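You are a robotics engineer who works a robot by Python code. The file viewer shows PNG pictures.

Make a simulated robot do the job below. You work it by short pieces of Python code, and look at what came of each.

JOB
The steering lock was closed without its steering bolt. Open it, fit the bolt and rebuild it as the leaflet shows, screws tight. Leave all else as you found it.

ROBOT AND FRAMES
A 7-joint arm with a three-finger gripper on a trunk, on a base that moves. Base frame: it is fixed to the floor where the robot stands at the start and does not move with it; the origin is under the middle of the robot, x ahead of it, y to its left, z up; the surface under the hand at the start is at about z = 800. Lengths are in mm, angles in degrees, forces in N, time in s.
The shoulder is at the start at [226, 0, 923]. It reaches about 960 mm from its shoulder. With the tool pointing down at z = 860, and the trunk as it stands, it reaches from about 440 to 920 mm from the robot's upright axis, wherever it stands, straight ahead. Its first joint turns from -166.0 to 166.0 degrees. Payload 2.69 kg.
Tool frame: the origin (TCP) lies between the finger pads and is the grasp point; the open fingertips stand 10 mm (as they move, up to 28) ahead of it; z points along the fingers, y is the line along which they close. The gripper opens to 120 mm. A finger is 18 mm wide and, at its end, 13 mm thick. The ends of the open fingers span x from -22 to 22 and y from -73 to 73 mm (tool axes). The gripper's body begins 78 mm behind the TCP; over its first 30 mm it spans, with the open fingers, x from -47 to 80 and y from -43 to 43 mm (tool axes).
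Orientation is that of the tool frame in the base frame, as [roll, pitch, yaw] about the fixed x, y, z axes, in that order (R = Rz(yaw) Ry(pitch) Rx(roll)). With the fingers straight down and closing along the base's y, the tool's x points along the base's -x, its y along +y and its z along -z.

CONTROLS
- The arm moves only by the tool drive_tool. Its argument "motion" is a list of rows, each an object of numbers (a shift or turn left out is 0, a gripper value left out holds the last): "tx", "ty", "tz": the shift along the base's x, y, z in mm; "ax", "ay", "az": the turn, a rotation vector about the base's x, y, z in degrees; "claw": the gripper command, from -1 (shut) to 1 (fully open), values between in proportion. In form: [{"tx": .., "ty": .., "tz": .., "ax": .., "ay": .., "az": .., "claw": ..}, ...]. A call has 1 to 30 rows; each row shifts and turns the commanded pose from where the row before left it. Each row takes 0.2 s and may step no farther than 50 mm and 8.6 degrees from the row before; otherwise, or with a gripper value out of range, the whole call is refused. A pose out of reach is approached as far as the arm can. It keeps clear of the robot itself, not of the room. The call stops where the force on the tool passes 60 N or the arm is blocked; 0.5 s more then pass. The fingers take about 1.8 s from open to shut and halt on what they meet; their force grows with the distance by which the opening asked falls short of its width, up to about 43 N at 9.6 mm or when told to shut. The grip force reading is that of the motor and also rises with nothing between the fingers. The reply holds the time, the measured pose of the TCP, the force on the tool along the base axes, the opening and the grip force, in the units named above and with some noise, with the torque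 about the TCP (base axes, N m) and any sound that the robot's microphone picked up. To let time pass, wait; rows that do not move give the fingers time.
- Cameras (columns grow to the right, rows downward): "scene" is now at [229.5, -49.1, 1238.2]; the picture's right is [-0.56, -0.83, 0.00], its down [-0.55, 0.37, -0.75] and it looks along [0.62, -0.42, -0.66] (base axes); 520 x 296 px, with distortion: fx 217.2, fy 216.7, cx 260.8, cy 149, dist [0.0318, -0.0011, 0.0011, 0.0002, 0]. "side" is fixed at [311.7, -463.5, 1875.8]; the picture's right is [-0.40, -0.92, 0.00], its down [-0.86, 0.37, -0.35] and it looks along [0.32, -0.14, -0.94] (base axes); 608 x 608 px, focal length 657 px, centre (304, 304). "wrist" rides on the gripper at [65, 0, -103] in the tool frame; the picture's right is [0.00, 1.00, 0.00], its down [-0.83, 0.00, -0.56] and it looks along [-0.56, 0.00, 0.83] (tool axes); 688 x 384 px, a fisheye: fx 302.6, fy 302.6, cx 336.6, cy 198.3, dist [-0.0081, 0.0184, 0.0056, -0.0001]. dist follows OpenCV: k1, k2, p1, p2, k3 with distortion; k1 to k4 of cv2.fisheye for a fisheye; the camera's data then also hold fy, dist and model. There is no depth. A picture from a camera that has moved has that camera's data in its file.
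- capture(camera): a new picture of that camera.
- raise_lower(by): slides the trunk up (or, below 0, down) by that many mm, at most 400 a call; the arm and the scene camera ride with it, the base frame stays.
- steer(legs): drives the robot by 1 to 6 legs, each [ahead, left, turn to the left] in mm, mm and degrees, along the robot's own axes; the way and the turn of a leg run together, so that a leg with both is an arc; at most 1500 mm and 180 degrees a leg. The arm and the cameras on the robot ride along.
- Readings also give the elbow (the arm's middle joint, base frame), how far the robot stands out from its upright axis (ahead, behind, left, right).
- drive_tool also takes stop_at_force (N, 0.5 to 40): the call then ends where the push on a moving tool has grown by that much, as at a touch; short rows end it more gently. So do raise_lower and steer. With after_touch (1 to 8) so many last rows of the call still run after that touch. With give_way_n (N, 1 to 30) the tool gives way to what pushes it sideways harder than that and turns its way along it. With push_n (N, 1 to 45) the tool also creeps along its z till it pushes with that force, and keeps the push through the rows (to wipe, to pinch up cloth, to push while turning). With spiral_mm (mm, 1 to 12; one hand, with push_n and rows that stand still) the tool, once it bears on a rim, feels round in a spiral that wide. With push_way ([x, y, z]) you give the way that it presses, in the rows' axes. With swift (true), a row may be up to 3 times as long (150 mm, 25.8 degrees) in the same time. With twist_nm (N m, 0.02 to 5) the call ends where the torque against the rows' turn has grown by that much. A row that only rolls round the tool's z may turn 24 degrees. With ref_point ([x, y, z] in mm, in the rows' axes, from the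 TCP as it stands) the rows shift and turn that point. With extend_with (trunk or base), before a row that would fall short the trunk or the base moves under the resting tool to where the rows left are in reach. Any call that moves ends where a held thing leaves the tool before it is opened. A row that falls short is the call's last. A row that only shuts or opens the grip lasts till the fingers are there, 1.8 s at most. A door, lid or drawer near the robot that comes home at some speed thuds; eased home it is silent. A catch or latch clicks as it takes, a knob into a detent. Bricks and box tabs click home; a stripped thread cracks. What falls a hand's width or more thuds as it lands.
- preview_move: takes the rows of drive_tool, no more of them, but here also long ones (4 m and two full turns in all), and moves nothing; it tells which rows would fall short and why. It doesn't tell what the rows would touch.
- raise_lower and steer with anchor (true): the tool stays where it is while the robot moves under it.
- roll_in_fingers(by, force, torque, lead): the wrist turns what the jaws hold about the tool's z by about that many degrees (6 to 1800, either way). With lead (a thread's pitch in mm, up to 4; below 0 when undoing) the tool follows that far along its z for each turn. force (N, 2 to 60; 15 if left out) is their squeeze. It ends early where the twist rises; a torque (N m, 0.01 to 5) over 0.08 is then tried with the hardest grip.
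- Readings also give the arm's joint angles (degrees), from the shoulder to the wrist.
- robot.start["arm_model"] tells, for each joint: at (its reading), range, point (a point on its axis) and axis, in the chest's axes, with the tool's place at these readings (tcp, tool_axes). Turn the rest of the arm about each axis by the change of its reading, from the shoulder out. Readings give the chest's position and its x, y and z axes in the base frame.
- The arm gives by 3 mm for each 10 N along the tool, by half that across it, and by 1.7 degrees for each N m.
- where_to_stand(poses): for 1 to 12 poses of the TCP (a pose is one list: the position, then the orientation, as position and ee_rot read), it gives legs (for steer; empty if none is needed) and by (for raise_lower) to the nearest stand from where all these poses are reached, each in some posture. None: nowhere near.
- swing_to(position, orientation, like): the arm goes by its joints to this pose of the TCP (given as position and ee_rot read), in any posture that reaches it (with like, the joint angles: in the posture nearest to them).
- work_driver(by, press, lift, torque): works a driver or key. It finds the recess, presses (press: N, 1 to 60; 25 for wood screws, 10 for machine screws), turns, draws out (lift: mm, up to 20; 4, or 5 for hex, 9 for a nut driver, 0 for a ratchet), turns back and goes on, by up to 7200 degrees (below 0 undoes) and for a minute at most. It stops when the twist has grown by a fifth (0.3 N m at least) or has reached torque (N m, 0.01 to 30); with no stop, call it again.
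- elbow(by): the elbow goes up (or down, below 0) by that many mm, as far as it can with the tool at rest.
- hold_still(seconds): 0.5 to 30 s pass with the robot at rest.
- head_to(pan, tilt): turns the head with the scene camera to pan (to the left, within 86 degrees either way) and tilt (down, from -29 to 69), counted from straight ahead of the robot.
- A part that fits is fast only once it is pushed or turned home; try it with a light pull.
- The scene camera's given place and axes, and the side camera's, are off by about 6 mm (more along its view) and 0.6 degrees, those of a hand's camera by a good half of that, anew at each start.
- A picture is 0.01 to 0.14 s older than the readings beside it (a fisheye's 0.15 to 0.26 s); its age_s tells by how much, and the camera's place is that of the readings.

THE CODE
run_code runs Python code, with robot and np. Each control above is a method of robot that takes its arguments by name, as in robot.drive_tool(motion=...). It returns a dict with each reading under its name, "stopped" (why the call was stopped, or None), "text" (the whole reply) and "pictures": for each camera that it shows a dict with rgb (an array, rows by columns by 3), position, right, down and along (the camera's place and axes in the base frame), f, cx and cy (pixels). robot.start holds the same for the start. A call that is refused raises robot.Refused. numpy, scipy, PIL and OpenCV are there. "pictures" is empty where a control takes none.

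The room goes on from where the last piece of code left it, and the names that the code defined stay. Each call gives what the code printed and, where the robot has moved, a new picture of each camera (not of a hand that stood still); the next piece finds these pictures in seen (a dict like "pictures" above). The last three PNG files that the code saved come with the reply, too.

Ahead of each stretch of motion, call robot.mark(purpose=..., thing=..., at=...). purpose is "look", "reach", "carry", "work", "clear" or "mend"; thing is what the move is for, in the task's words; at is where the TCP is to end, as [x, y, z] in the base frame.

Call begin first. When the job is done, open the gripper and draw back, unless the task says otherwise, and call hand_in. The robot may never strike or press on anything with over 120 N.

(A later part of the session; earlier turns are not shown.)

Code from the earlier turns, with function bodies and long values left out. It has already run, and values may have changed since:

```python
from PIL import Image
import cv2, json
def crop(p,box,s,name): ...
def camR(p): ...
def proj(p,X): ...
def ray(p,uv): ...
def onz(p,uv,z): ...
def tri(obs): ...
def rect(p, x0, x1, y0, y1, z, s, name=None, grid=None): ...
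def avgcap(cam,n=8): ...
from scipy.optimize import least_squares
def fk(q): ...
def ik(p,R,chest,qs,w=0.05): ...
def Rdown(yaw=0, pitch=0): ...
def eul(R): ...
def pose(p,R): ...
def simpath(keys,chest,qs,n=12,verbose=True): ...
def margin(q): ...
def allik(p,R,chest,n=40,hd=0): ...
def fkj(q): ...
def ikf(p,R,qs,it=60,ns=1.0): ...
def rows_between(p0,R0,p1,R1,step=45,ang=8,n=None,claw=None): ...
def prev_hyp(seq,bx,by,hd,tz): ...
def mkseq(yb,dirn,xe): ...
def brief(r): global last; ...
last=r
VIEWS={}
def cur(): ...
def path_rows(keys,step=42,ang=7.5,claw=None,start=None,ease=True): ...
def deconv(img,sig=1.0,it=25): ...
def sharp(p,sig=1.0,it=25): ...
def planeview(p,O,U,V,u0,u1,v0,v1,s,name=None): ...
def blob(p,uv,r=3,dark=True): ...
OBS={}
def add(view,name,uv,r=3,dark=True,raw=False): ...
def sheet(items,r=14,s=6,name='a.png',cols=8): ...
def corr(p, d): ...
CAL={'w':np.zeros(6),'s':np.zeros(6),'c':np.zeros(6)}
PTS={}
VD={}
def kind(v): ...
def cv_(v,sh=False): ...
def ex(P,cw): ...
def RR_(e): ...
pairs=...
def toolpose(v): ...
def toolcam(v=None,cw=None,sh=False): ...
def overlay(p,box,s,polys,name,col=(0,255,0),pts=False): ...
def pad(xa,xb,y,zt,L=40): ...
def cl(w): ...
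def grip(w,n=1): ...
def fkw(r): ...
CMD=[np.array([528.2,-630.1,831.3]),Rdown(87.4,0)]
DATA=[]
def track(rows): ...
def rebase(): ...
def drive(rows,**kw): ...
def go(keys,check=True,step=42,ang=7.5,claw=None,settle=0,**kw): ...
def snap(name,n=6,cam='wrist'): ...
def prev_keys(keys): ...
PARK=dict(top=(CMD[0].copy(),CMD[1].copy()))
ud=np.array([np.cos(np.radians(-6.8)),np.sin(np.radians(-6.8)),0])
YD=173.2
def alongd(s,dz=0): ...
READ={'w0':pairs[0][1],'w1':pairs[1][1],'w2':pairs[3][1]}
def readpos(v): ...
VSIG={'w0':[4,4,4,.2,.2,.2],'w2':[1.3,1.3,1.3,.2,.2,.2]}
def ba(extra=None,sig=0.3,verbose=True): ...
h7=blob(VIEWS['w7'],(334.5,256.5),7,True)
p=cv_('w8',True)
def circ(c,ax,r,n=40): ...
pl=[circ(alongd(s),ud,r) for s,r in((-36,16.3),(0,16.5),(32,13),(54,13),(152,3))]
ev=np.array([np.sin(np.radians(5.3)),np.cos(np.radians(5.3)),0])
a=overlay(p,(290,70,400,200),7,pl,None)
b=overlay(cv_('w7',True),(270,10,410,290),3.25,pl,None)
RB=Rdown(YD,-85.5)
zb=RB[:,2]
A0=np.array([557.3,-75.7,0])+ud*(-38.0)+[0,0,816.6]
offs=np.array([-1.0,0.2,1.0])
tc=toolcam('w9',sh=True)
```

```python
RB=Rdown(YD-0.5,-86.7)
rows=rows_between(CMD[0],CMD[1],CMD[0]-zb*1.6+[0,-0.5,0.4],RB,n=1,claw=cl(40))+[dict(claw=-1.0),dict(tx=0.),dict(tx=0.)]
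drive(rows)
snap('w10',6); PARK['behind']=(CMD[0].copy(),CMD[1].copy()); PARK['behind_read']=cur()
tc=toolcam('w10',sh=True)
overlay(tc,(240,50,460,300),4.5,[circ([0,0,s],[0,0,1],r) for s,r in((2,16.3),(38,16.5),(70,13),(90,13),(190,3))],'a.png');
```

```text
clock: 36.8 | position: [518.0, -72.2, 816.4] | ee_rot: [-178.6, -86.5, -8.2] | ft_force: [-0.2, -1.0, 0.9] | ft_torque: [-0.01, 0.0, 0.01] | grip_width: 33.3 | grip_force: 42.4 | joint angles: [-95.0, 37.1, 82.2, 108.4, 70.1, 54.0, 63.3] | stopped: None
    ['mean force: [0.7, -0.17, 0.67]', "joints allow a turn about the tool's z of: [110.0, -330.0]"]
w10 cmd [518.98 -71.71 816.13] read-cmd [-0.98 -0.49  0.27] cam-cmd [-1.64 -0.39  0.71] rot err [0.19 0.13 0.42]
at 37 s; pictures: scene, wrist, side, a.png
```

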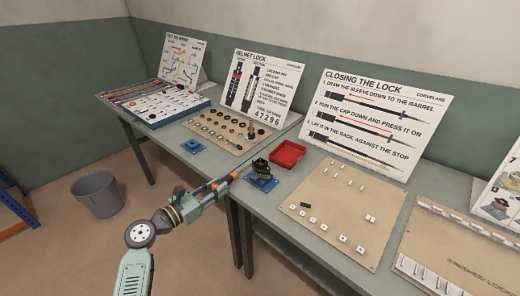

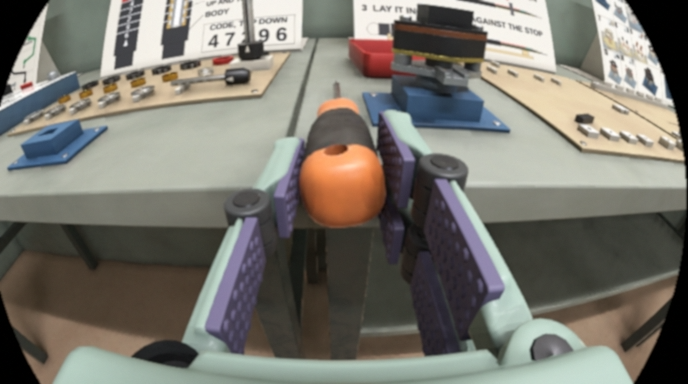

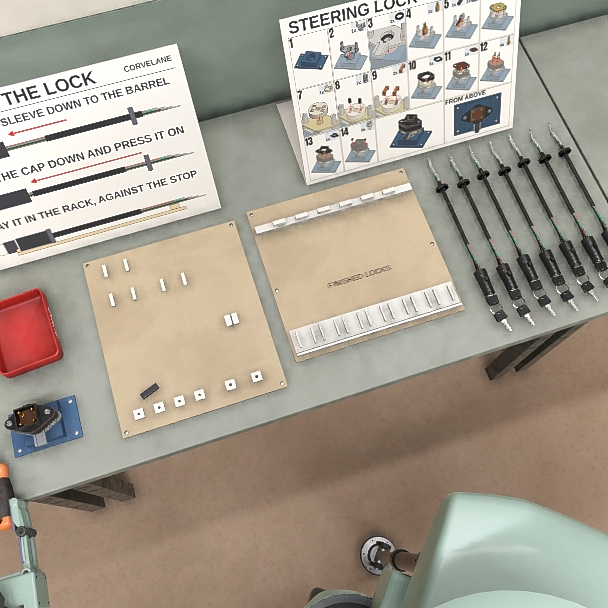

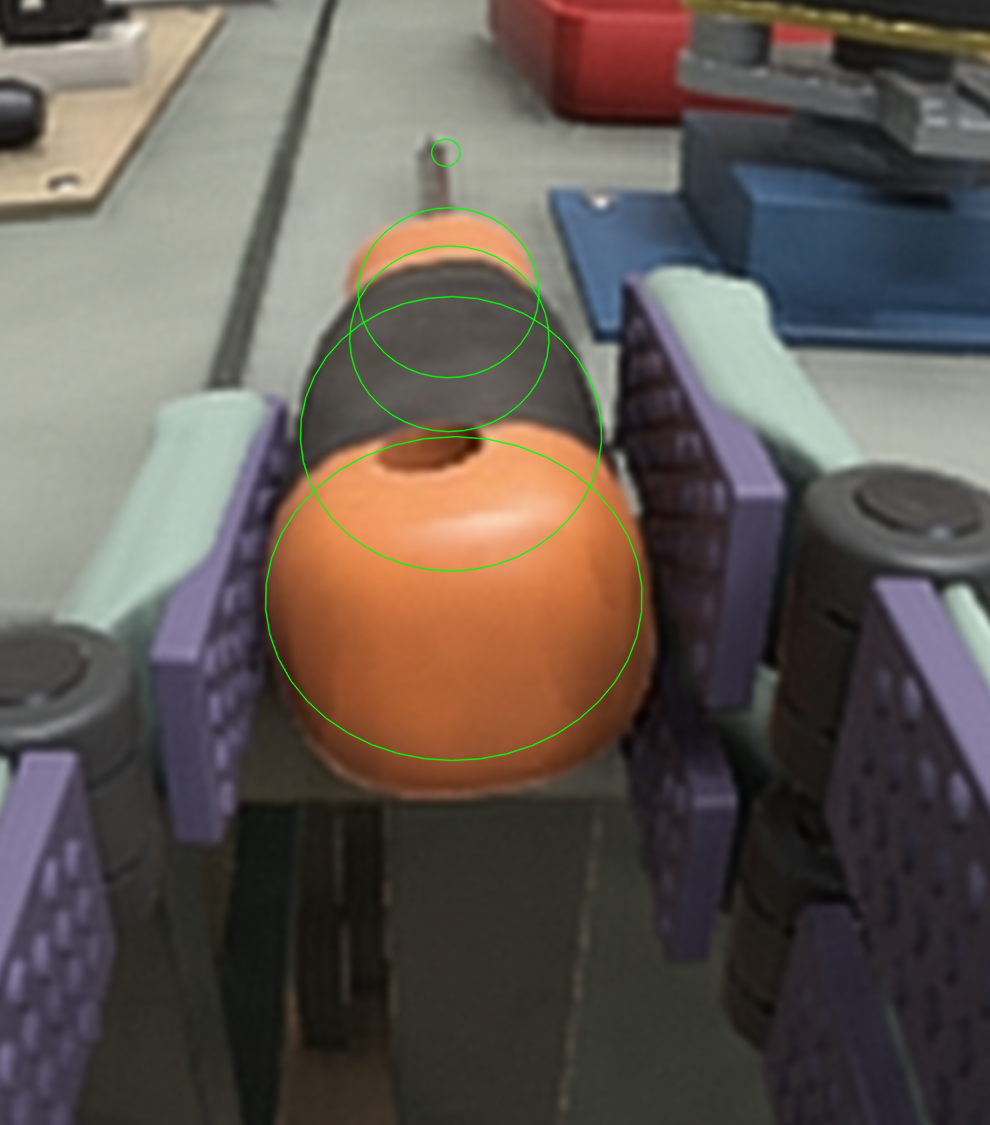

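```python
robot.mark(purpose="carry",thing="the screwdriver, to the right screw",at=[640,-193,1092])
keys=[([517,-72,850],Rdown(YD,-86)),([520,-78,930],Rdown(YD,-78)),([545,-100,1030],Rdown(YD,-55)),([605,-160,1098],Rdown(YD,-20)),([640,-195,1092],Rdown(YD,0))]
go(keys,settle=2,ang=6.5)
print(last['elbow'],last['trunk travel left (down, up)'])
snap('w11',8); snap('s11',8,'side')
crop(sharp(VIEWS['w11']),(280,20,400,130),8,'a.png')
crop(VIEWS['s11'],(0,370,110,470),9,'b.png')
```

```text
clock: 40.4 | position: [640.3, -193.8, 1092.6] | ee_rot: [-179.9, -0.1, -6.8] | ft_force: [0.2, 0.0, 0.2] | ft_torque: [-0.01, 0.01, 0.0] | grip_width: 33.3 | grip_force: 42.6 | joint angles: [-31.6, 118.5, 76.8, 75.7, 64.5, 108.1, -1.4] | stopped: None
    ['mean force: [-0.01, 0.22, -0.58]', "joints allow a turn about the tool's z of: [170.0, -170.0]"]
[304.3, -176.1, 1199.8] [-600.0, 13.0]
w11 cmd [ 640. -195. 1092.] read-cmd [0.3 1.2 0.6] cam-cmd [-2.36  0.17  0.25] rot err [ 0.29 -0.21  0.07]
at 40 s; pictures: scene, wrist, side, a.png, b.png
```

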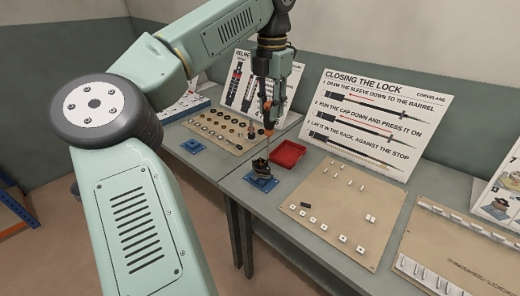

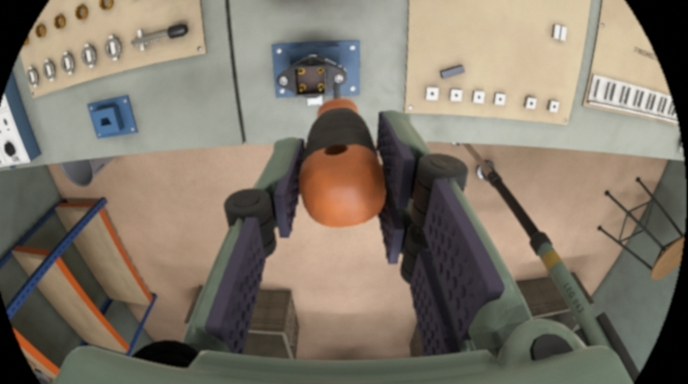

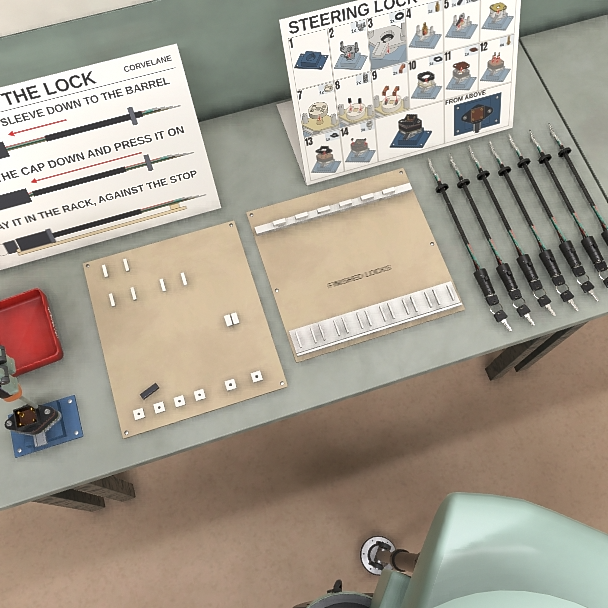

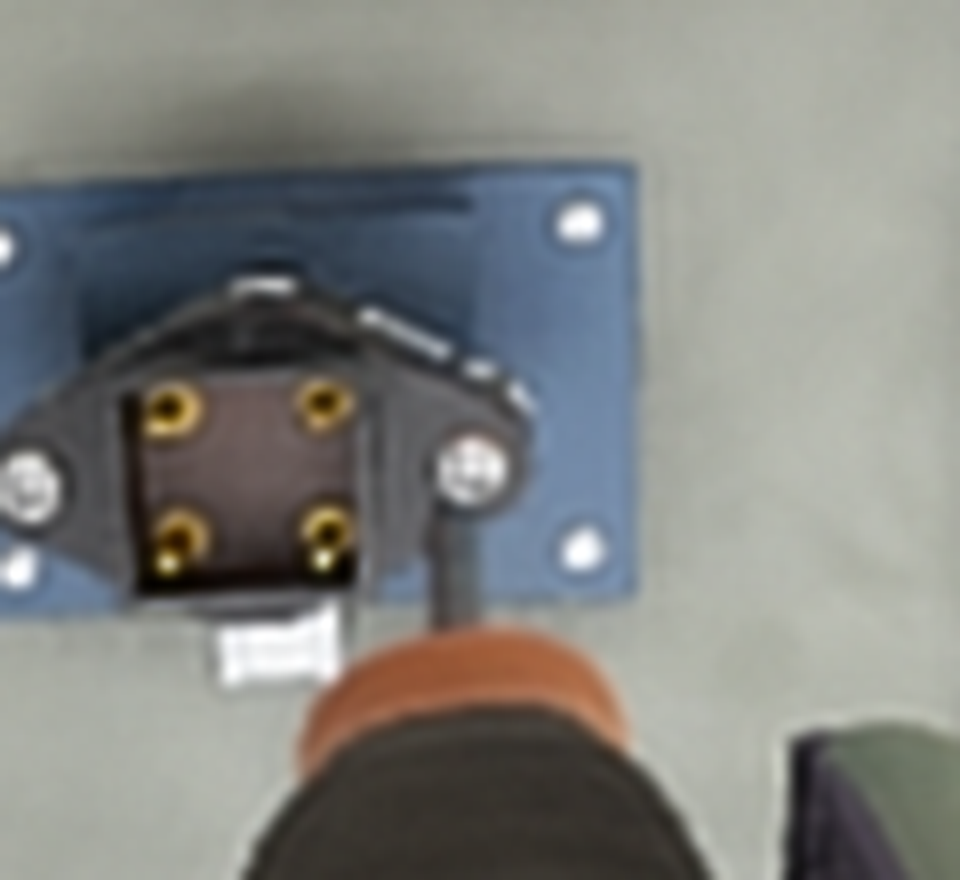

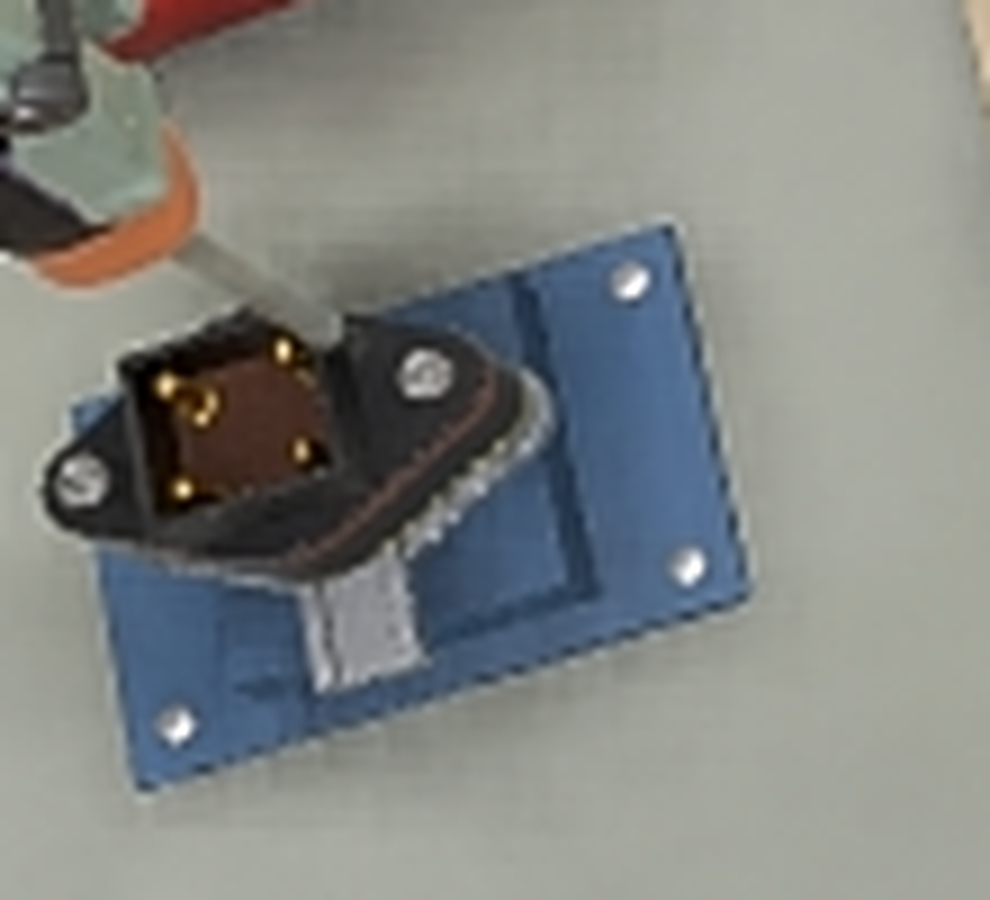

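```python
for n,uv in dict(f3=(352,47.3),f1=(352.3,88.2),f4=(279,50.3),f2=(281.8,90.5)).items(): add('w11',n,uv,3.5,False)
add('w11','sR',(338.5,78.2),raw=True); add('w11','sL',(283,80.6),raw=True)
for n,uv in dict(h1=(432,93),h2=(456,95),h3=(479,97),h4=(499,99),h5=(530,102),h6=(554,105)).items(): add('w11',n,uv,2.2,True)
add('w10','f2',(375.3,112.6),3.5,False); add('w10','f1',(498,125),3,False); add('w10','f4',(373,94.5),2.5,False)
sheet([(k,v) for k,v in OBS.items() if k[0] in('w10','w11')],name='a.png',cols=8)
ba(ex)
s0=cv_('s0'); tipA=onz(s0,(419.4,345.7),802); buttA=onz(s0,(305.8,383.3),817); hfA=onz(s0,(365.6,365.3),810); bk=onz(s0,(411.6,348.3),803)
print('len',np.linalg.norm(tipA-buttA),np.linalg.norm(hfA-buttA),np.linalg.norm(bk-buttA),tipA,buttA)
d=np.abs(VIEWS['s11']['rgbf']-VIEWS['s2']['rgbf']).mean(2); crop(np.clip(d*8,0,255).astype(np.uint8),(10,385,60,425),16,'b.png')
```

```text
w0 rms 0.11 {} true-cam [-0.16 -0.59 -0.29] read-cam [-0.66 -0.81 -0.34]
w1 rms 0.11 {} true-cam [-0.68 -0.16  0.21] read-cam [0.11 0.27 0.51]
w2 rms 0.06 {} true-cam [1.07 1.19 0.62] read-cam [-0.08  0.75 -0.65]
s0 rms 0.07 {} true-cam [0. 0. 0.] read-cam 
s2 rms 0.15 {} true-cam [0. 0. 0.] read-cam 
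w5 rms 0.28 {} true-cam [ 0.9  -0.28  0.71] read-cam [1.21 0.45 1.09]
w6 rms 0.03 {} true-cam [ 0.16  1.38 -0.45] read-cam [ 0.82  1.64 -0.6 ]
w8 rms 0.25 {} true-cam [-0.03 -0.01 -0.56] read-cam [-0.3  -0.01 -0.38]
w3 rms 0.07 {} true-cam [ 1.27 -0.45 -0.47] read-cam [ 2.5  -0.94 -1.05]
w4 rms 0.03 {} true-cam [ 0.56  0.26 -0.26] read-cam [ 1.37  0.4  -0.49]
w11 rms 0.09 {} true-cam [1.28 0.7  0.43] read-cam [2.66 1.03 0.35]
w10 rms 3.35 {'f2': [8.2, 0.3]} true-cam [ 0.89 -0.23 -0.49] read-cam [ 0.65 -0.1  -0.44]
wrist [ 0.06  1.43  7.16  0.23 -0.33 -0.16] sd [1.   0.91 0.98 0.13 0.14 0.11]
side [ 5.57  1.81 -0.39 -0.26  0.42 -0.21]
f1 [ 610.61 -207.24  803.68] sd [0.65 0.72 0.63]
f2 [ 619.19 -115.6   803.67] sd [0.79 0.79 0.63]
f3 [ 664.42 -212.11  803.69] sd [0.77 0.79 0.63]
f4 [ 672.41 -120.73  803.79] sd [0.92 0.82 0.74]
h1 [ 598.74 -309.84  810.62] sd [0.66 0.68 0.7 ]
h2 [ 595.67 -343.67  810.62] sd [0.65 0.69 0.7 ]
h3 [ 592.53 -377.62  810.62] sd [0.67 0.7  0.71]
h4 [ 589.36 -411.49  810.61] sd [0.69 0.71 0.71]
h5 [ 584.45 -464.17  813.31] sd [0.71 0.74 0.82]
h6 [ 580.25 -508.99  813.31] sd [0.75 0.74 0.83]
sL [ 644.65 -134.55  875.09] sd [0.81 0.82 0.78]
sR [ 639.49 -192.7   875.12] sd [0.74 0.76 0.77]
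len 206.42456173113507 105.51907469118761 191.77737686366612 [ 522.8  -784.46  802.  ] [ 535.98 -579.    817.  ]
at 40 s; pictures: a.png, b.png
```

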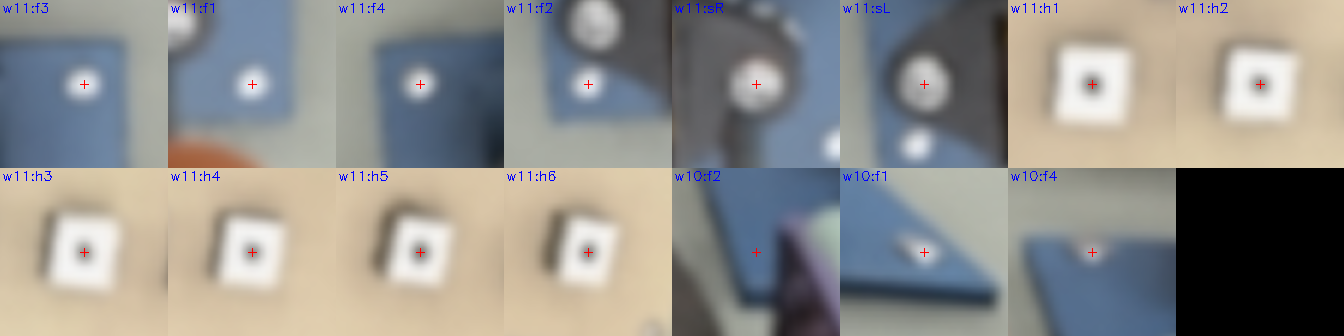

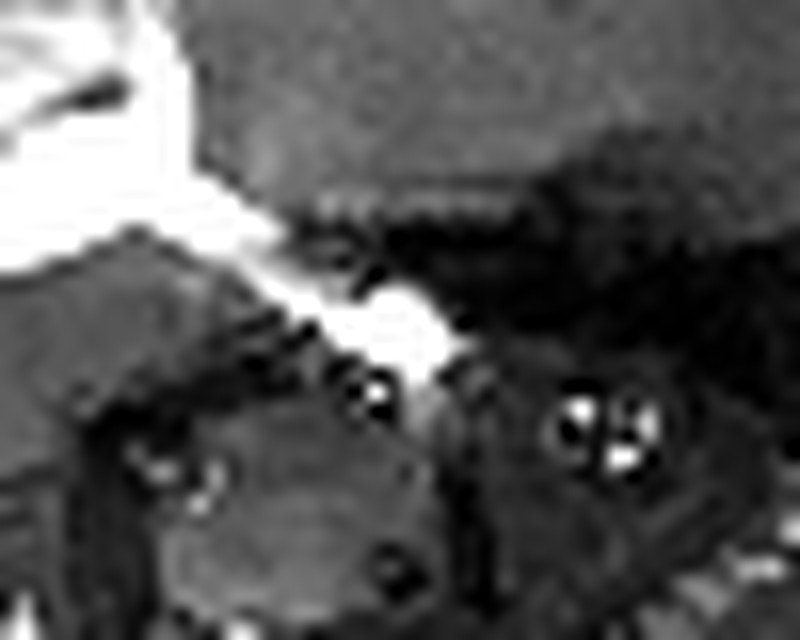

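```python
del OBS[('w10','f2')]; ba(ex,verbose=False)
def truetool(v):
    p=corr(VIEWS[v],VD.get(v,np.zeros(6))); return toolpose(p)
def drvmodel(tip,butt=(0,0,-11.5)):
    tip=np.array(tip,float); b=np.array(butt,float); a=(tip-b)/np.linalg.norm(tip-b)
    return [circ(tip-a*s,a,r) for s,r in ((0,0.6),(5,3),(15,3),(103,12.5))]+[[tip-a*100+np.array([0,sg*3,0]),tip-a*5+np.array([0,sg*3,0])] for sg in(-1,1)]+[[tip-a*100,tip]]
TIP=np.array([0.3,-2.7,193.6])
m=drvmodel(TIP)
a=overlay(toolcam('w10',sh=True),(318,68,358,118),12,m,None); a0=overlay(toolcam('w10',sh=True),(318,68,358,118),12,[],None)
b=overlay(toolcam('w11',sh=True),(318,68,358,118),12,m,None)
tp,tR=truetool('w11')
c=overlay(cv_('s11'),(5,380,65,425),12,[tp+np.array(x)@tR.T for x in m]+[[PTS['sR']]],None)
Image.fromarray(np.hstack([a0,a,b])).save('a.png'); Image.fromarray(c).save('b.png')
print(tp,tp+tR@TIP,PTS['sR'],CAL['w'])
```

```text
[ 638.89 -194.18 1092.67] [ 640.2  -190.45  899.1 ] [ 639.63 -192.82  875.01] [-0.02  1.4   7.04  0.24 -0.34 -0.14]
at 40 s; pictures: a.png, b.png
```

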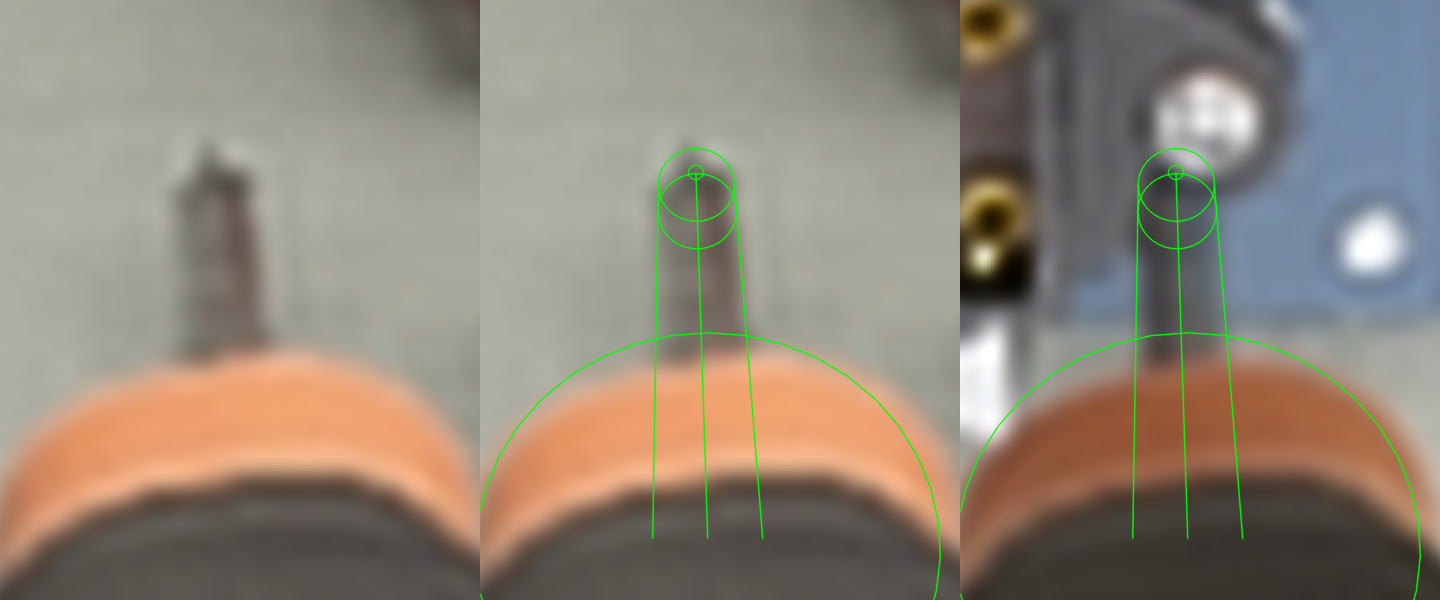

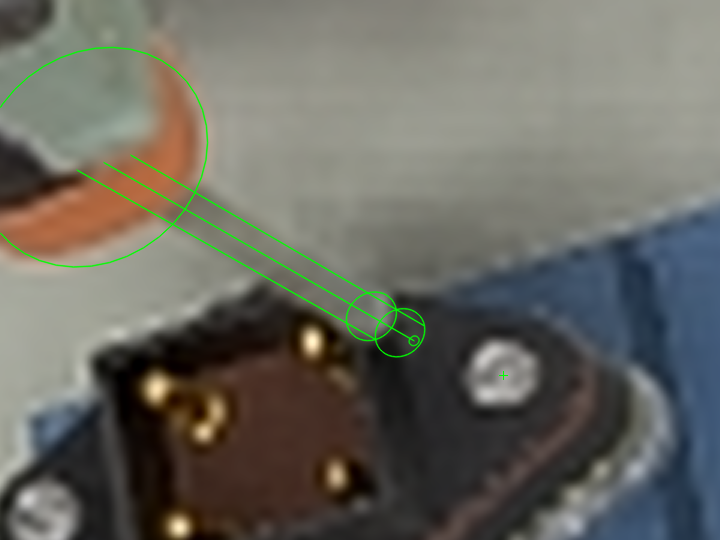

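```python
def locate(v,guess=None,names=('f1','f2','f3','f4','h1','h2','h3','h4','h5','h6'),rad=None,show=False):
    # refine the pose of one wrist view against known marks
    p0=corr(VIEWS[v],CAL['w']); obs={}
    for n in names:
        uv=proj(p0,PTS[n]); dist=np.linalg.norm(PTS[n]-p0['position'])
        if not(6<uv[0]<680 and 6<uv[1]<340): continue
        r=(3.2 if n[0]=='f' else 2.4)*302/dist*1.15
        try: b=blob(VIEWS[v],blob(VIEWS[v],uv,r*1.15,n[0]!='f'),r,n[0]!='f')
        except Exception: continue
        if np.all(np.isfinite(b)) and np.linalg.norm(b-uv)<2.5*302/dist+1.5: obs[n]=b
    mid=np.r_[camR(VIEWS[v])@(readpos(v)-toolpose(v)[0])*0.5,0,0,0]
    def f(d):
        p=corr(VIEWS[v],CAL['w']+d)
        return np.r_[(d-mid)/[.8,.8,.8,.08,.08,.08],np.concatenate([(proj(p,PTS[n])-b)/.25 for n,b in obs.items()])] if obs else (d-mid)
    r=least_squares(f,mid,loss='cauchy'); VD[v]=r.x
    p=cv_(v); print('locate',{n:np.round(proj(p,PTS[n])-b,1).tolist() for n,b in obs.items()})
    tp,tR=truetool(v); print('  true tcp',tp,'true-cmd',tp-CMD[0],'true-read',tp-readpos(v))
    return tp,tR,obs
robot.mark(purpose="work",thing="the right screw: undo it",at=[639,-197,1076])
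go([(CMD[0]+[-0.6,-2.3,-17],CMD[1])],step=7,settle=2)
snap('w12',8); snap('s12',6,'side')
tp,tR,_=locate('w12'); print('tip-screw',tp+tR@TIP-PTS['sR'])
def drvview(v,s,scr,name='a.png'):
    m=drvmodel(TIP); tp,tR=truetool(v); mw=[tp+np.array(x)@tR.T for x in m]
    b0=overlay(toolcam(v,sh=True),(318,62,358,107),12,[],None)
    b=overlay(cv_(v,True),(318,62,358,107),12,mw+[circ(PTS[scr],[0,0,1],4.2)],None)
    c=overlay(cv_(s),(0,385,60,430),12,mw+[[PTS[scr]]],None)
    Image.fromarray(np.hstack([b0,b,c])).save(name)
drvview('w12','s12','sR')
```

```text
clock: 41.5 | position: [639.0, -197.3, 1075.8] | ee_rot: [-179.8, -0.2, -6.8] | ft_force: [-0.2, -0.6, -1.3] | ft_torque: [-0.03, 0.01, -0.01] | grip_width: 33.3 | grip_force: 42.6 | joint angles: [-32.7, 117.3, 77.1, 78.8, 64.9, 106.4, -2.8] | stopped: None
    ['mean force: [-0.36, -0.57, -0.88]', "joints allow a turn about the tool's z of: [170.0, -170.0]"]
w12 cmd [ 639.4 -197.3 1075. ] read-cmd [-0.4  0.   0.8] cam-cmd [-1.06  0.11  0.26] rot err [ 0.41 -0.22  0.13]
locate {'f1': [0.2, -0.0], 'f2': [0.0, -0.2], 'f3': [0.0, 0.0], 'f4': [-0.1, 0.0], 'h1': [-0.1, 0.1], 'h2': [-0.2, -0.2], 'h3': [0.1, -0.0], 'h4': [0.0, 0.0], 'h5': [-0.1, 0.0], 'h6': [0.0, 0.1]}
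  true tcp [ 638.48 -197.05 1075.67] true-cmd [-0.92  0.25  0.67] true-read [-0.52  0.25 -0.13]
tip-screw [ 0.15 -0.38  7.08]
at 42 s; pictures: scene, wrist, side, a.png
```

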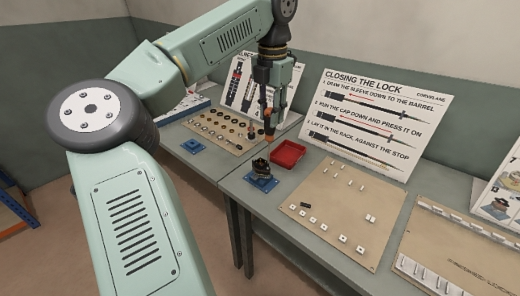

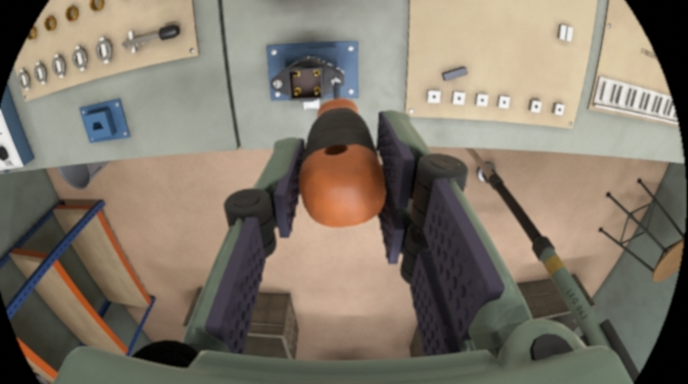

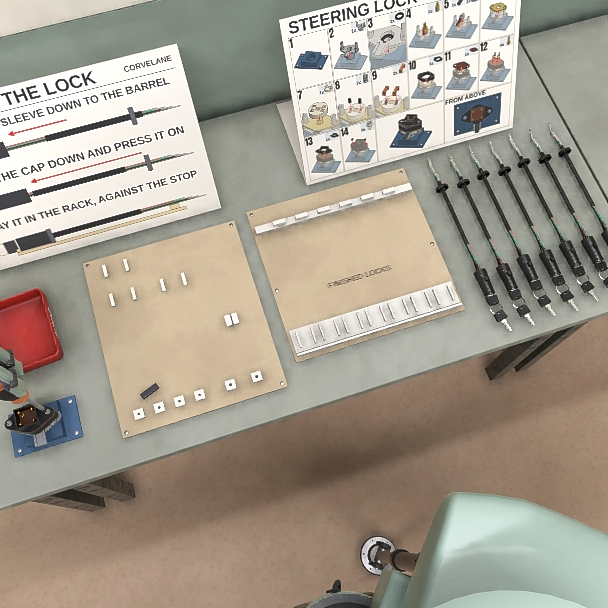

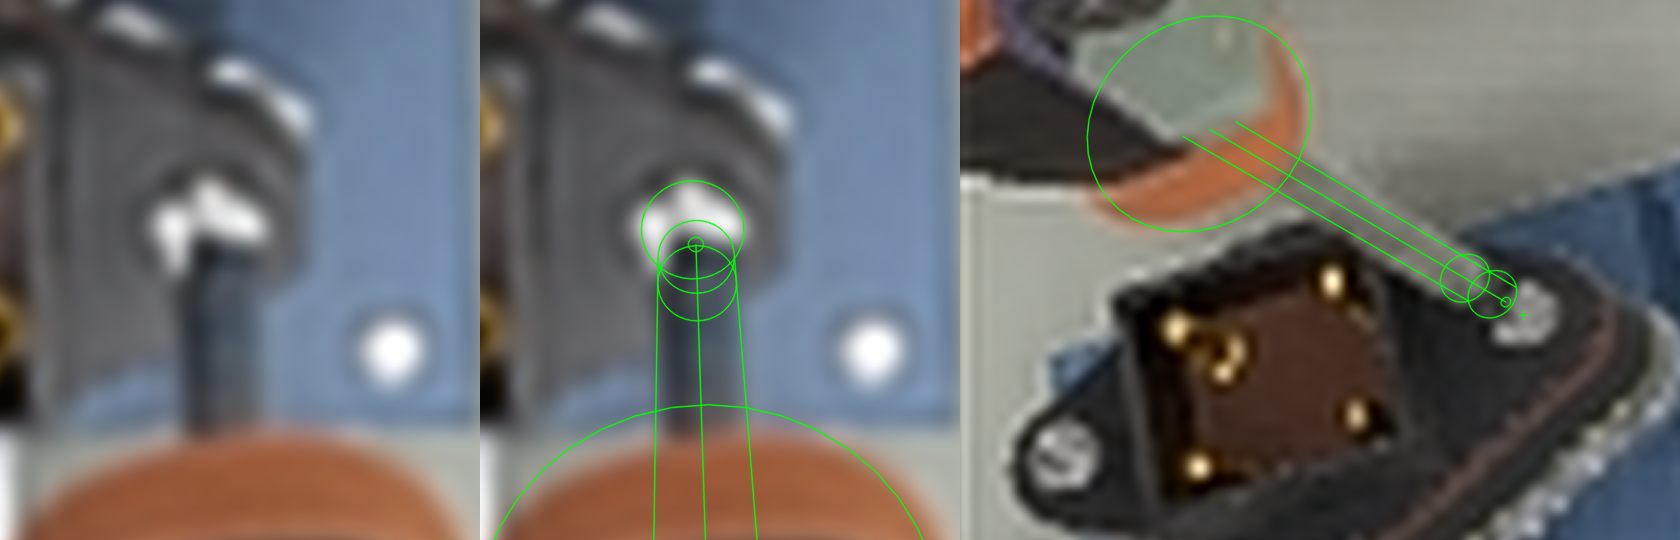

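```python
SR_POSE=(CMD[0].copy(),CMD[1].copy())
r=robot.work_driver(by=-1800,press=10,lift=4); brief(r); rebase(); print(r['text'])
snap('w13',6); snap('s13',6,'side')
tp,tR,_=locate('w13'); print('tip-screw',tp+tR@TIP-PTS['sR'])
drvview('w13','s13','sR')
```

```text
clock: 110.6 | position: [640.8, -203.5, 1069.5] | ee_rot: [178.6, 0.1, 126.1] | ft_force: [0.5, 0.7, -0.3] | ft_torque: [-0.01, 0.03, -0.03] | grip_width: 33.3 | grip_force: 43.2 | joint angles: [-34.6, 124.7, 85.3, 80.8, 56.9, 98.1, -133.0] | stopped: None
    ['turned: -827.0']
clock: 110.6
position: [640.8, -203.5, 1069.5]
ee_rot: [178.6, 0.1, 126.1]
ft_force: [0.5, 0.7, -0.3]
ft_torque: [-0.01, 0.03, -0.03]
grip_width: 33.3
grip_force: 43.2
joint angles: [-34.6, 124.7, 85.3, 80.8, 56.9, 98.1, -133.0]
elbow: [285.5, -191.8, 1229.4]
trunk travel left (down, up): [-599.0, 15.0]
robot x, y, heading: [19.5, -628.1, 43.3]
stands out: [788.0, 306.0, 306.0, 306.0]
chest position: [115.2, -538.7, 1022.0]
chest axes: [[0.7275, 0.6861, -0.0001], [-0.6861, 0.7275, 0.0001], [0.0001, 0.0, 1.0]]
head pan, tilt: [-8.1, 37.9]
turned: -827.0
w13 cmd [ 640.8 -203.5 1069.5] read-cmd [0. 0. 0.] cam-cmd [0.04 2.21 0.88] rot err [-0.04  0.26 -0.11]
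locate {'f1': [-0.2, 0.1], 'f3': [0.0, 0.0], 'f4': [0.0, -0.1], 'h1': [0.1, -0.0], 'h2': [-0.0, -0.0], 'h3': [0.1, -0.0], 'h4': [0.1, 0.2], 'h5': [-0.0, -0.2], 'h6': [-0.0, -0.1]}
  true tcp [ 640.83 -201.84 1068.29] true-cmd [ 0.03  1.66 -1.21] true-read [ 0.03  1.66 -1.21]
tip-screw [ 2.05 -7.83 -0.33]
at 111 s; pictures: scene, wrist, side, a.png
```

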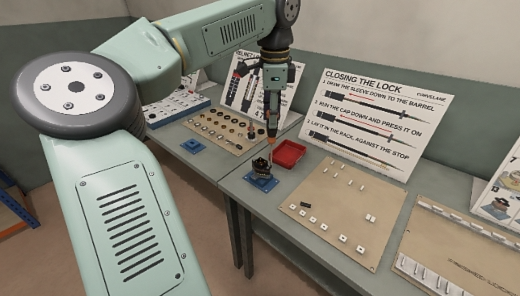

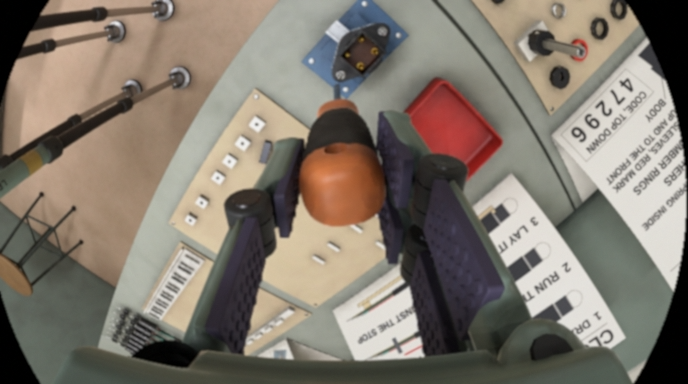

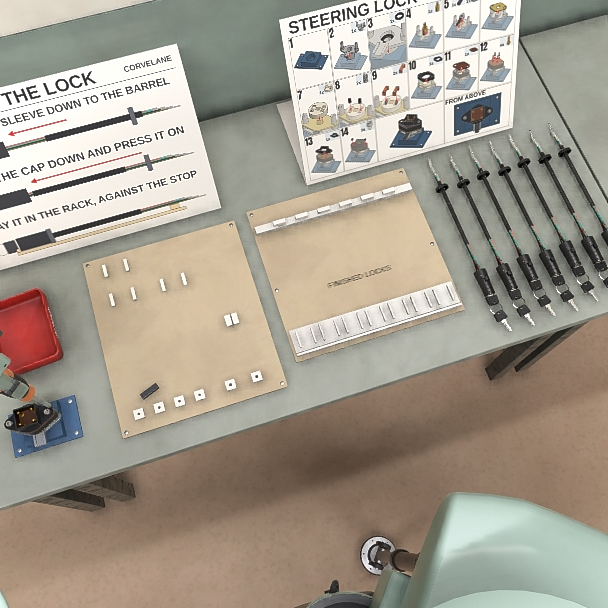

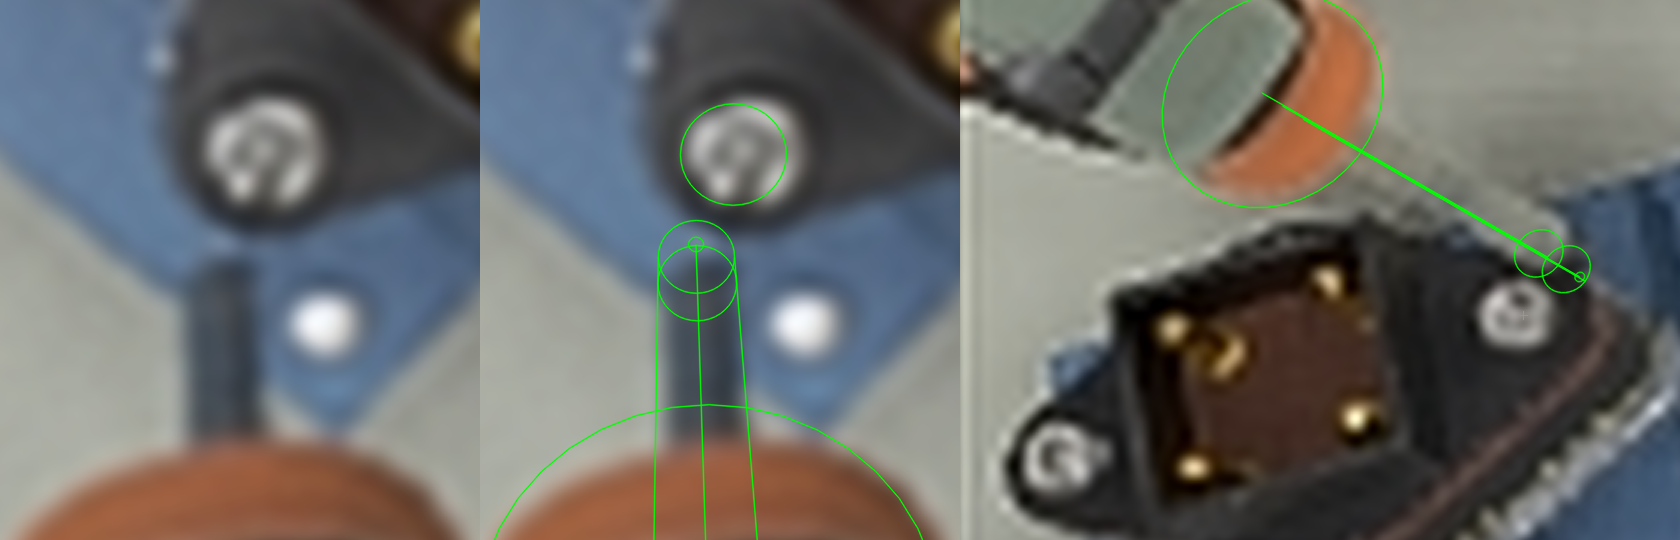

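```python
a=overlay(toolcam('w12',sh=True),(285,65,400,240),6,[],None); b=overlay(toolcam('w13',sh=True),(285,65,400,240),6,[],None)
Image.fromarray(np.hstack([a,b])).save('a.png')
a=overlay(cv_('s2'),(0,395,65,450),11,[],None); b=overlay(cv_('s13'),(0,395,65,450),11,[],None)
Image.fromarray(np.hstack([a,b])).save('b.png')
for n,uv in (('sR',(46.7,411.3)),('sL',(8.5,423))):
    print(n,[blob(VIEWS[v],uv,4,False) for v in('s2','s11','s13')])
sw=blob(VIEWS['w13'],(340,74.7),6.5,False)
print(tri([(cv_('w13'),sw),(cv_('s13'),blob(VIEWS['s13'],(46.3,411.3),4,False))]),PTS['sR'])
snap('c13',6,'scene'); crop(VIEWS['c13'],(235,100,305,200),9,'c.png')
```

```text
sR [array([ 46.53, 411.23]), array([ 46.59, 411.17]), array([ 45.79, 411.34])]
sL [array([  8.94, 423.45]), array([  8.71, 423.16]), array([  8.28, 423.09])]
(array([ 639.47, -191.67,  876.81]), [array([0. , 0.1]), array([-0. ,  0.1])]) [ 639.63 -192.82  875.01]
at 111 s; pictures: a.png, b.png, c.png
```

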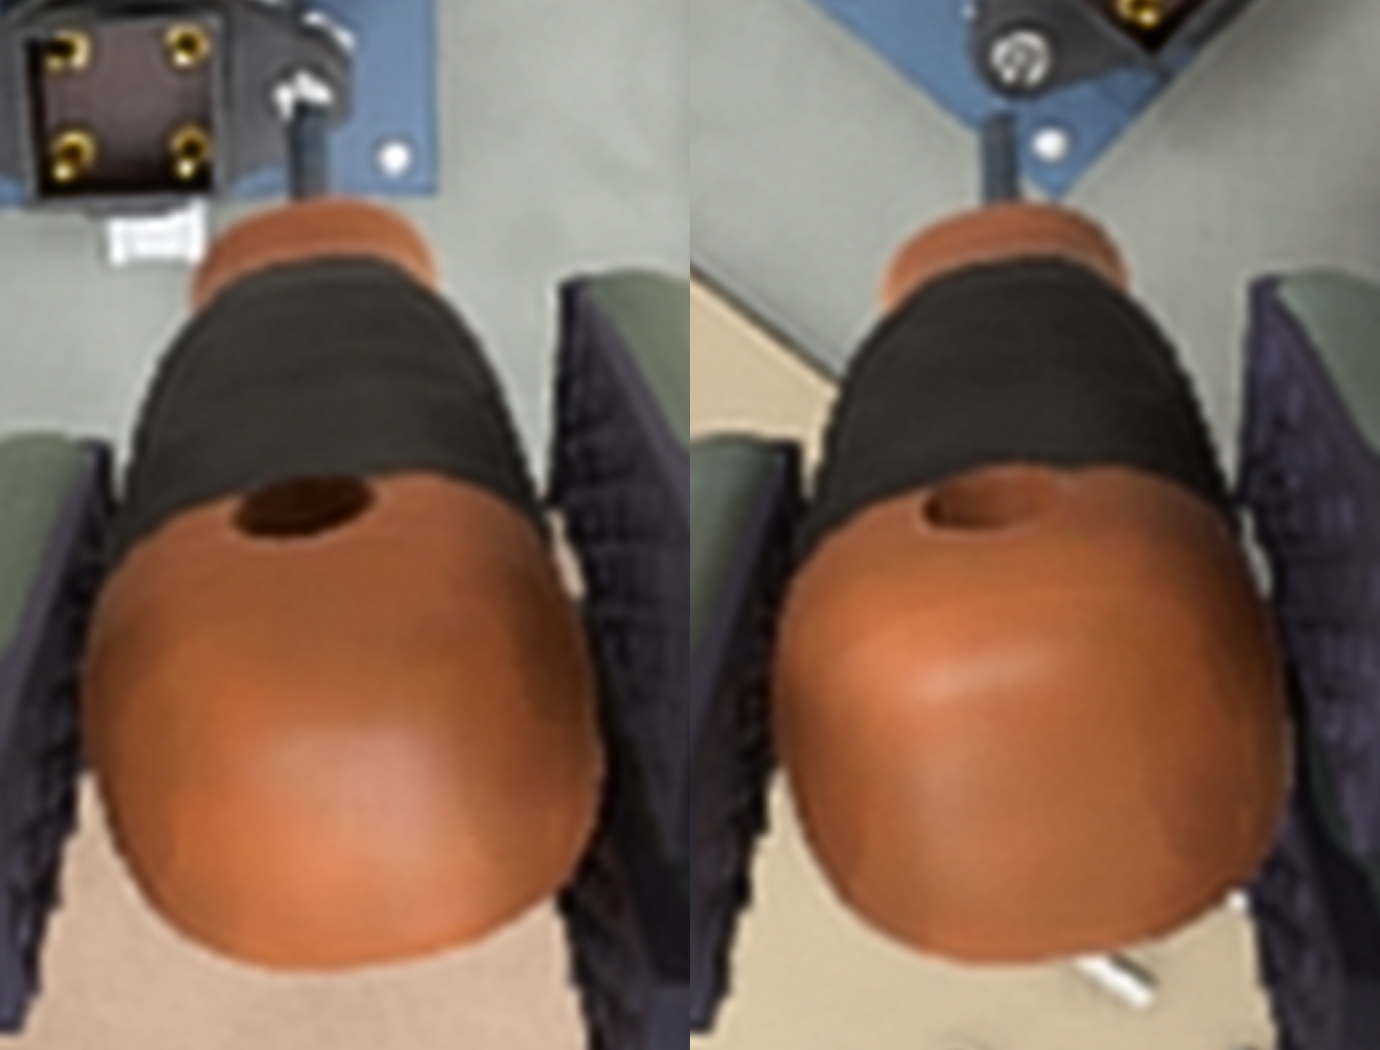

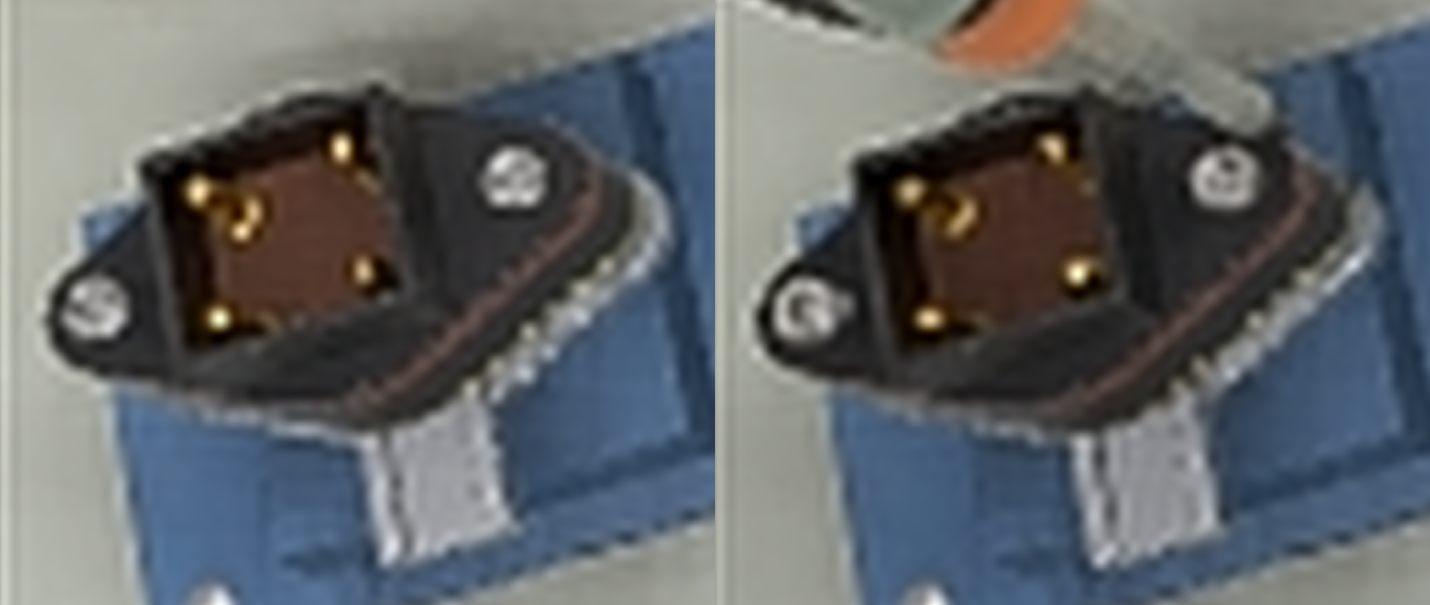

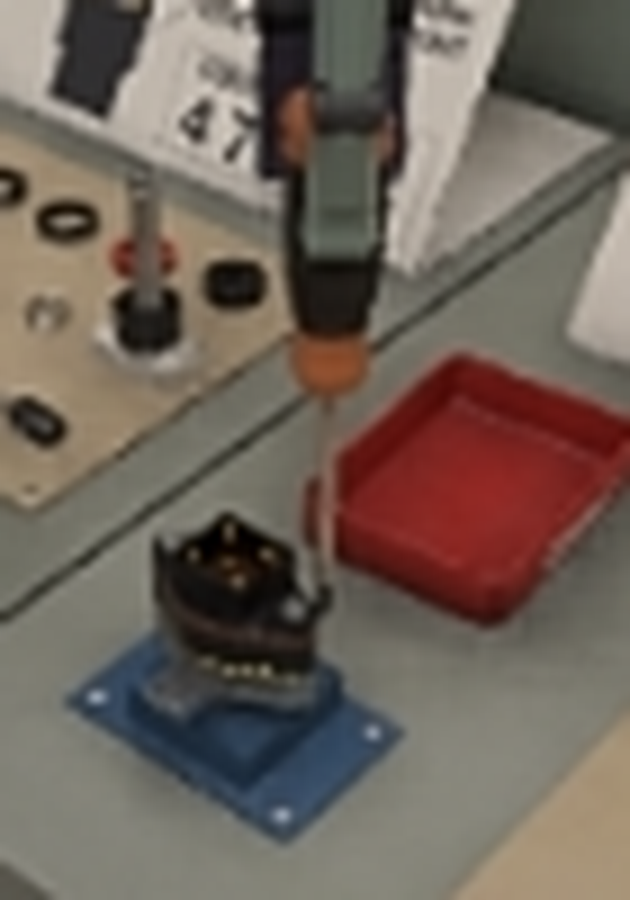

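```python
def edge_v(p,u,v0,v1,fn):
    vs=np.arange(v0,v1,0.1,dtype=np.float32); prof=0
    for du in (-3,-1.5,0,1.5,3):
        prof=prof+cv2.remap(p['rgbf'].astype(np.float32),np.full((len(vs),1),u+du,np.float32),vs[:,None],cv2.INTER_CUBIC)[:,0,:]
    g=fn(prof/5); d=np.abs(np.gradient(g)); d=np.maximum(d-0.5*d.max(),0); return float((d*vs).sum()/d.sum())
org=lambda c:(c[:,0]-c[:,2])/(c.sum(1)+30)
def drv_edges(v):
    p=VIEWS[v]; a=edge_v(p,340,93,103,org)
    b=edge_v(p,341,102.5,113,org)
    c=edge_v(p,355,135,152,org)
    us=np.arange(308,368,0.1,dtype=np.float32)
    pr=org(cv2.remap(p['rgbf'].astype(np.float32),us[None,:],np.full((1,len(us)),107.5,np.float32),cv2.INTER_CUBIC)[0]); d=np.gradient(pr)
    l=us[np.argmax(d[:150])]; r=us[-150:][np.argmin(d[-150:])]
    return np.array([a,b,c,(l+r)/2])
for v in('w10','w11','w12','w13'): print(v,drv_edges(v))
def roll_rows(deg,step=22):
    n=int(np.ceil(abs(deg)/step)); z=CMD[1][:,2]; z=z*np.sign(z[2])
    return [dict(ax=float(z[0]*deg/n),ay=float(z[1]*deg/n),az=float(z[2]*deg/n)) for _ in range(n)]
def yawof(R): return float(np.degrees(np.arctan2(-R[1,0],-R[0,0])))
SCR={'R':np.array([639.5,-192.0,876.8]),'L':PTS['sL']+[0,0.7,0]}
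TIP=np.array([-1.0,-2.7,193.6])
robot.mark(purpose="mend",thing="the screwdriver's tip, back over the right screw",at=[640,-195,1078])
brief(robot.raise_lower(by=12)); rebase(); print(last['trunk travel left (down, up)'])
y0=yawof(CMD[1]); back=-(157-last['joint angles'][6]); Rn=Rdown(y0+back); tgt=SCR['R']+[0,0,8]-Rn@TIP
go([(tgt,Rdown(y0))],step=10)
drive(roll_rows(back)+[dict(tx=0.)]*2)
snap('w14',6); snap('s14',4,'side'); tp,tR,_=locate('w14'); print('tip-screw',tp+tR@TIP-SCR['R'],drv_edges('w14'))
PTS['sRn']=SCR['R']; drvview('w14','s14','sRn')
```

```text
w10 [ 97.65 108.84 142.78 343.05]
w11 [ 98.24 108.23 142.73 338.  ]
w12 [ 98.19 108.26 142.68 338.  ]
w13 [ 98.82 108.77 141.48 338.  ]
clock: 111.4 | position: [639.1, -201.9, 1081.6] | ee_rot: [178.8, 0.1, 126.1] | ft_force: [0.8, 0.2, -0.3] | ft_torque: [0.02, -0.01, 0.01] | grip_width: 33.3 | grip_force: 42.8 | joint angles: [-34.6, 123.7, 84.2, 81.0, 58.0, 98.9, -133.7] | stopped: None
[-611.0, 3.0]
clock: 112.3 | position: [638.8, -190.3, 1078.0] | ee_rot: [179.7, -0.1, 126.0] | ft_force: [-0.2, -0.6, 0.5] | ft_torque: [0.01, -0.03, -0.04] | grip_width: 33.3 | grip_force: 42.6 | joint angles: [-34.1, 120.5, 81.9, 79.2, 61.1, 102.2, -133.1] | stopped: None
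    ["joints allow a turn about the tool's z of: [310.0, -40.0]"]
clock: 115.7 | position: [639.3, -190.2, 1076.9] | ee_rot: [179.9, -0.1, -164.7] | ft_force: [0.4, 0.6, -0.7] | ft_torque: [0.01, 0.01, -0.02] | grip_width: 33.3 | grip_force: 43.2 | joint angles: [-31.2, 110.7, 71.1, 78.7, 72.0, 111.6, 153.5] | stopped: None
    ['mean force: [0.03, -0.02, -0.4]', "joints allow a turn about the tool's z of: [20.0, -330.0]"]
w14 cmd [ 637.82 -189.66 1078.4 ] read-cmd [ 1.48 -0.54 -1.5 ] cam-cmd [1.39 0.26 0.12] rot err [-0.05  0.1   0.05]
locate {'f1': [-0.1, 0.0], 'f2': [0.1, 0.5], 'f3': [0.1, 0.1], 'f4': [-0.5, -0.2], 'h1': [-0.0, -0.0], 'h2': [0.0, -0.2]}
  true tcp [ 638.82 -189.54 1077.65] true-cmd [ 1.    0.12 -0.75] true-read [-0.48  0.66  0.75]
tip-screw [0.55 0.01 7.24] [ 98.02 109.23 141.42 339.5 ]
at 116 s; pictures: scene, wrist, side, a.png
```

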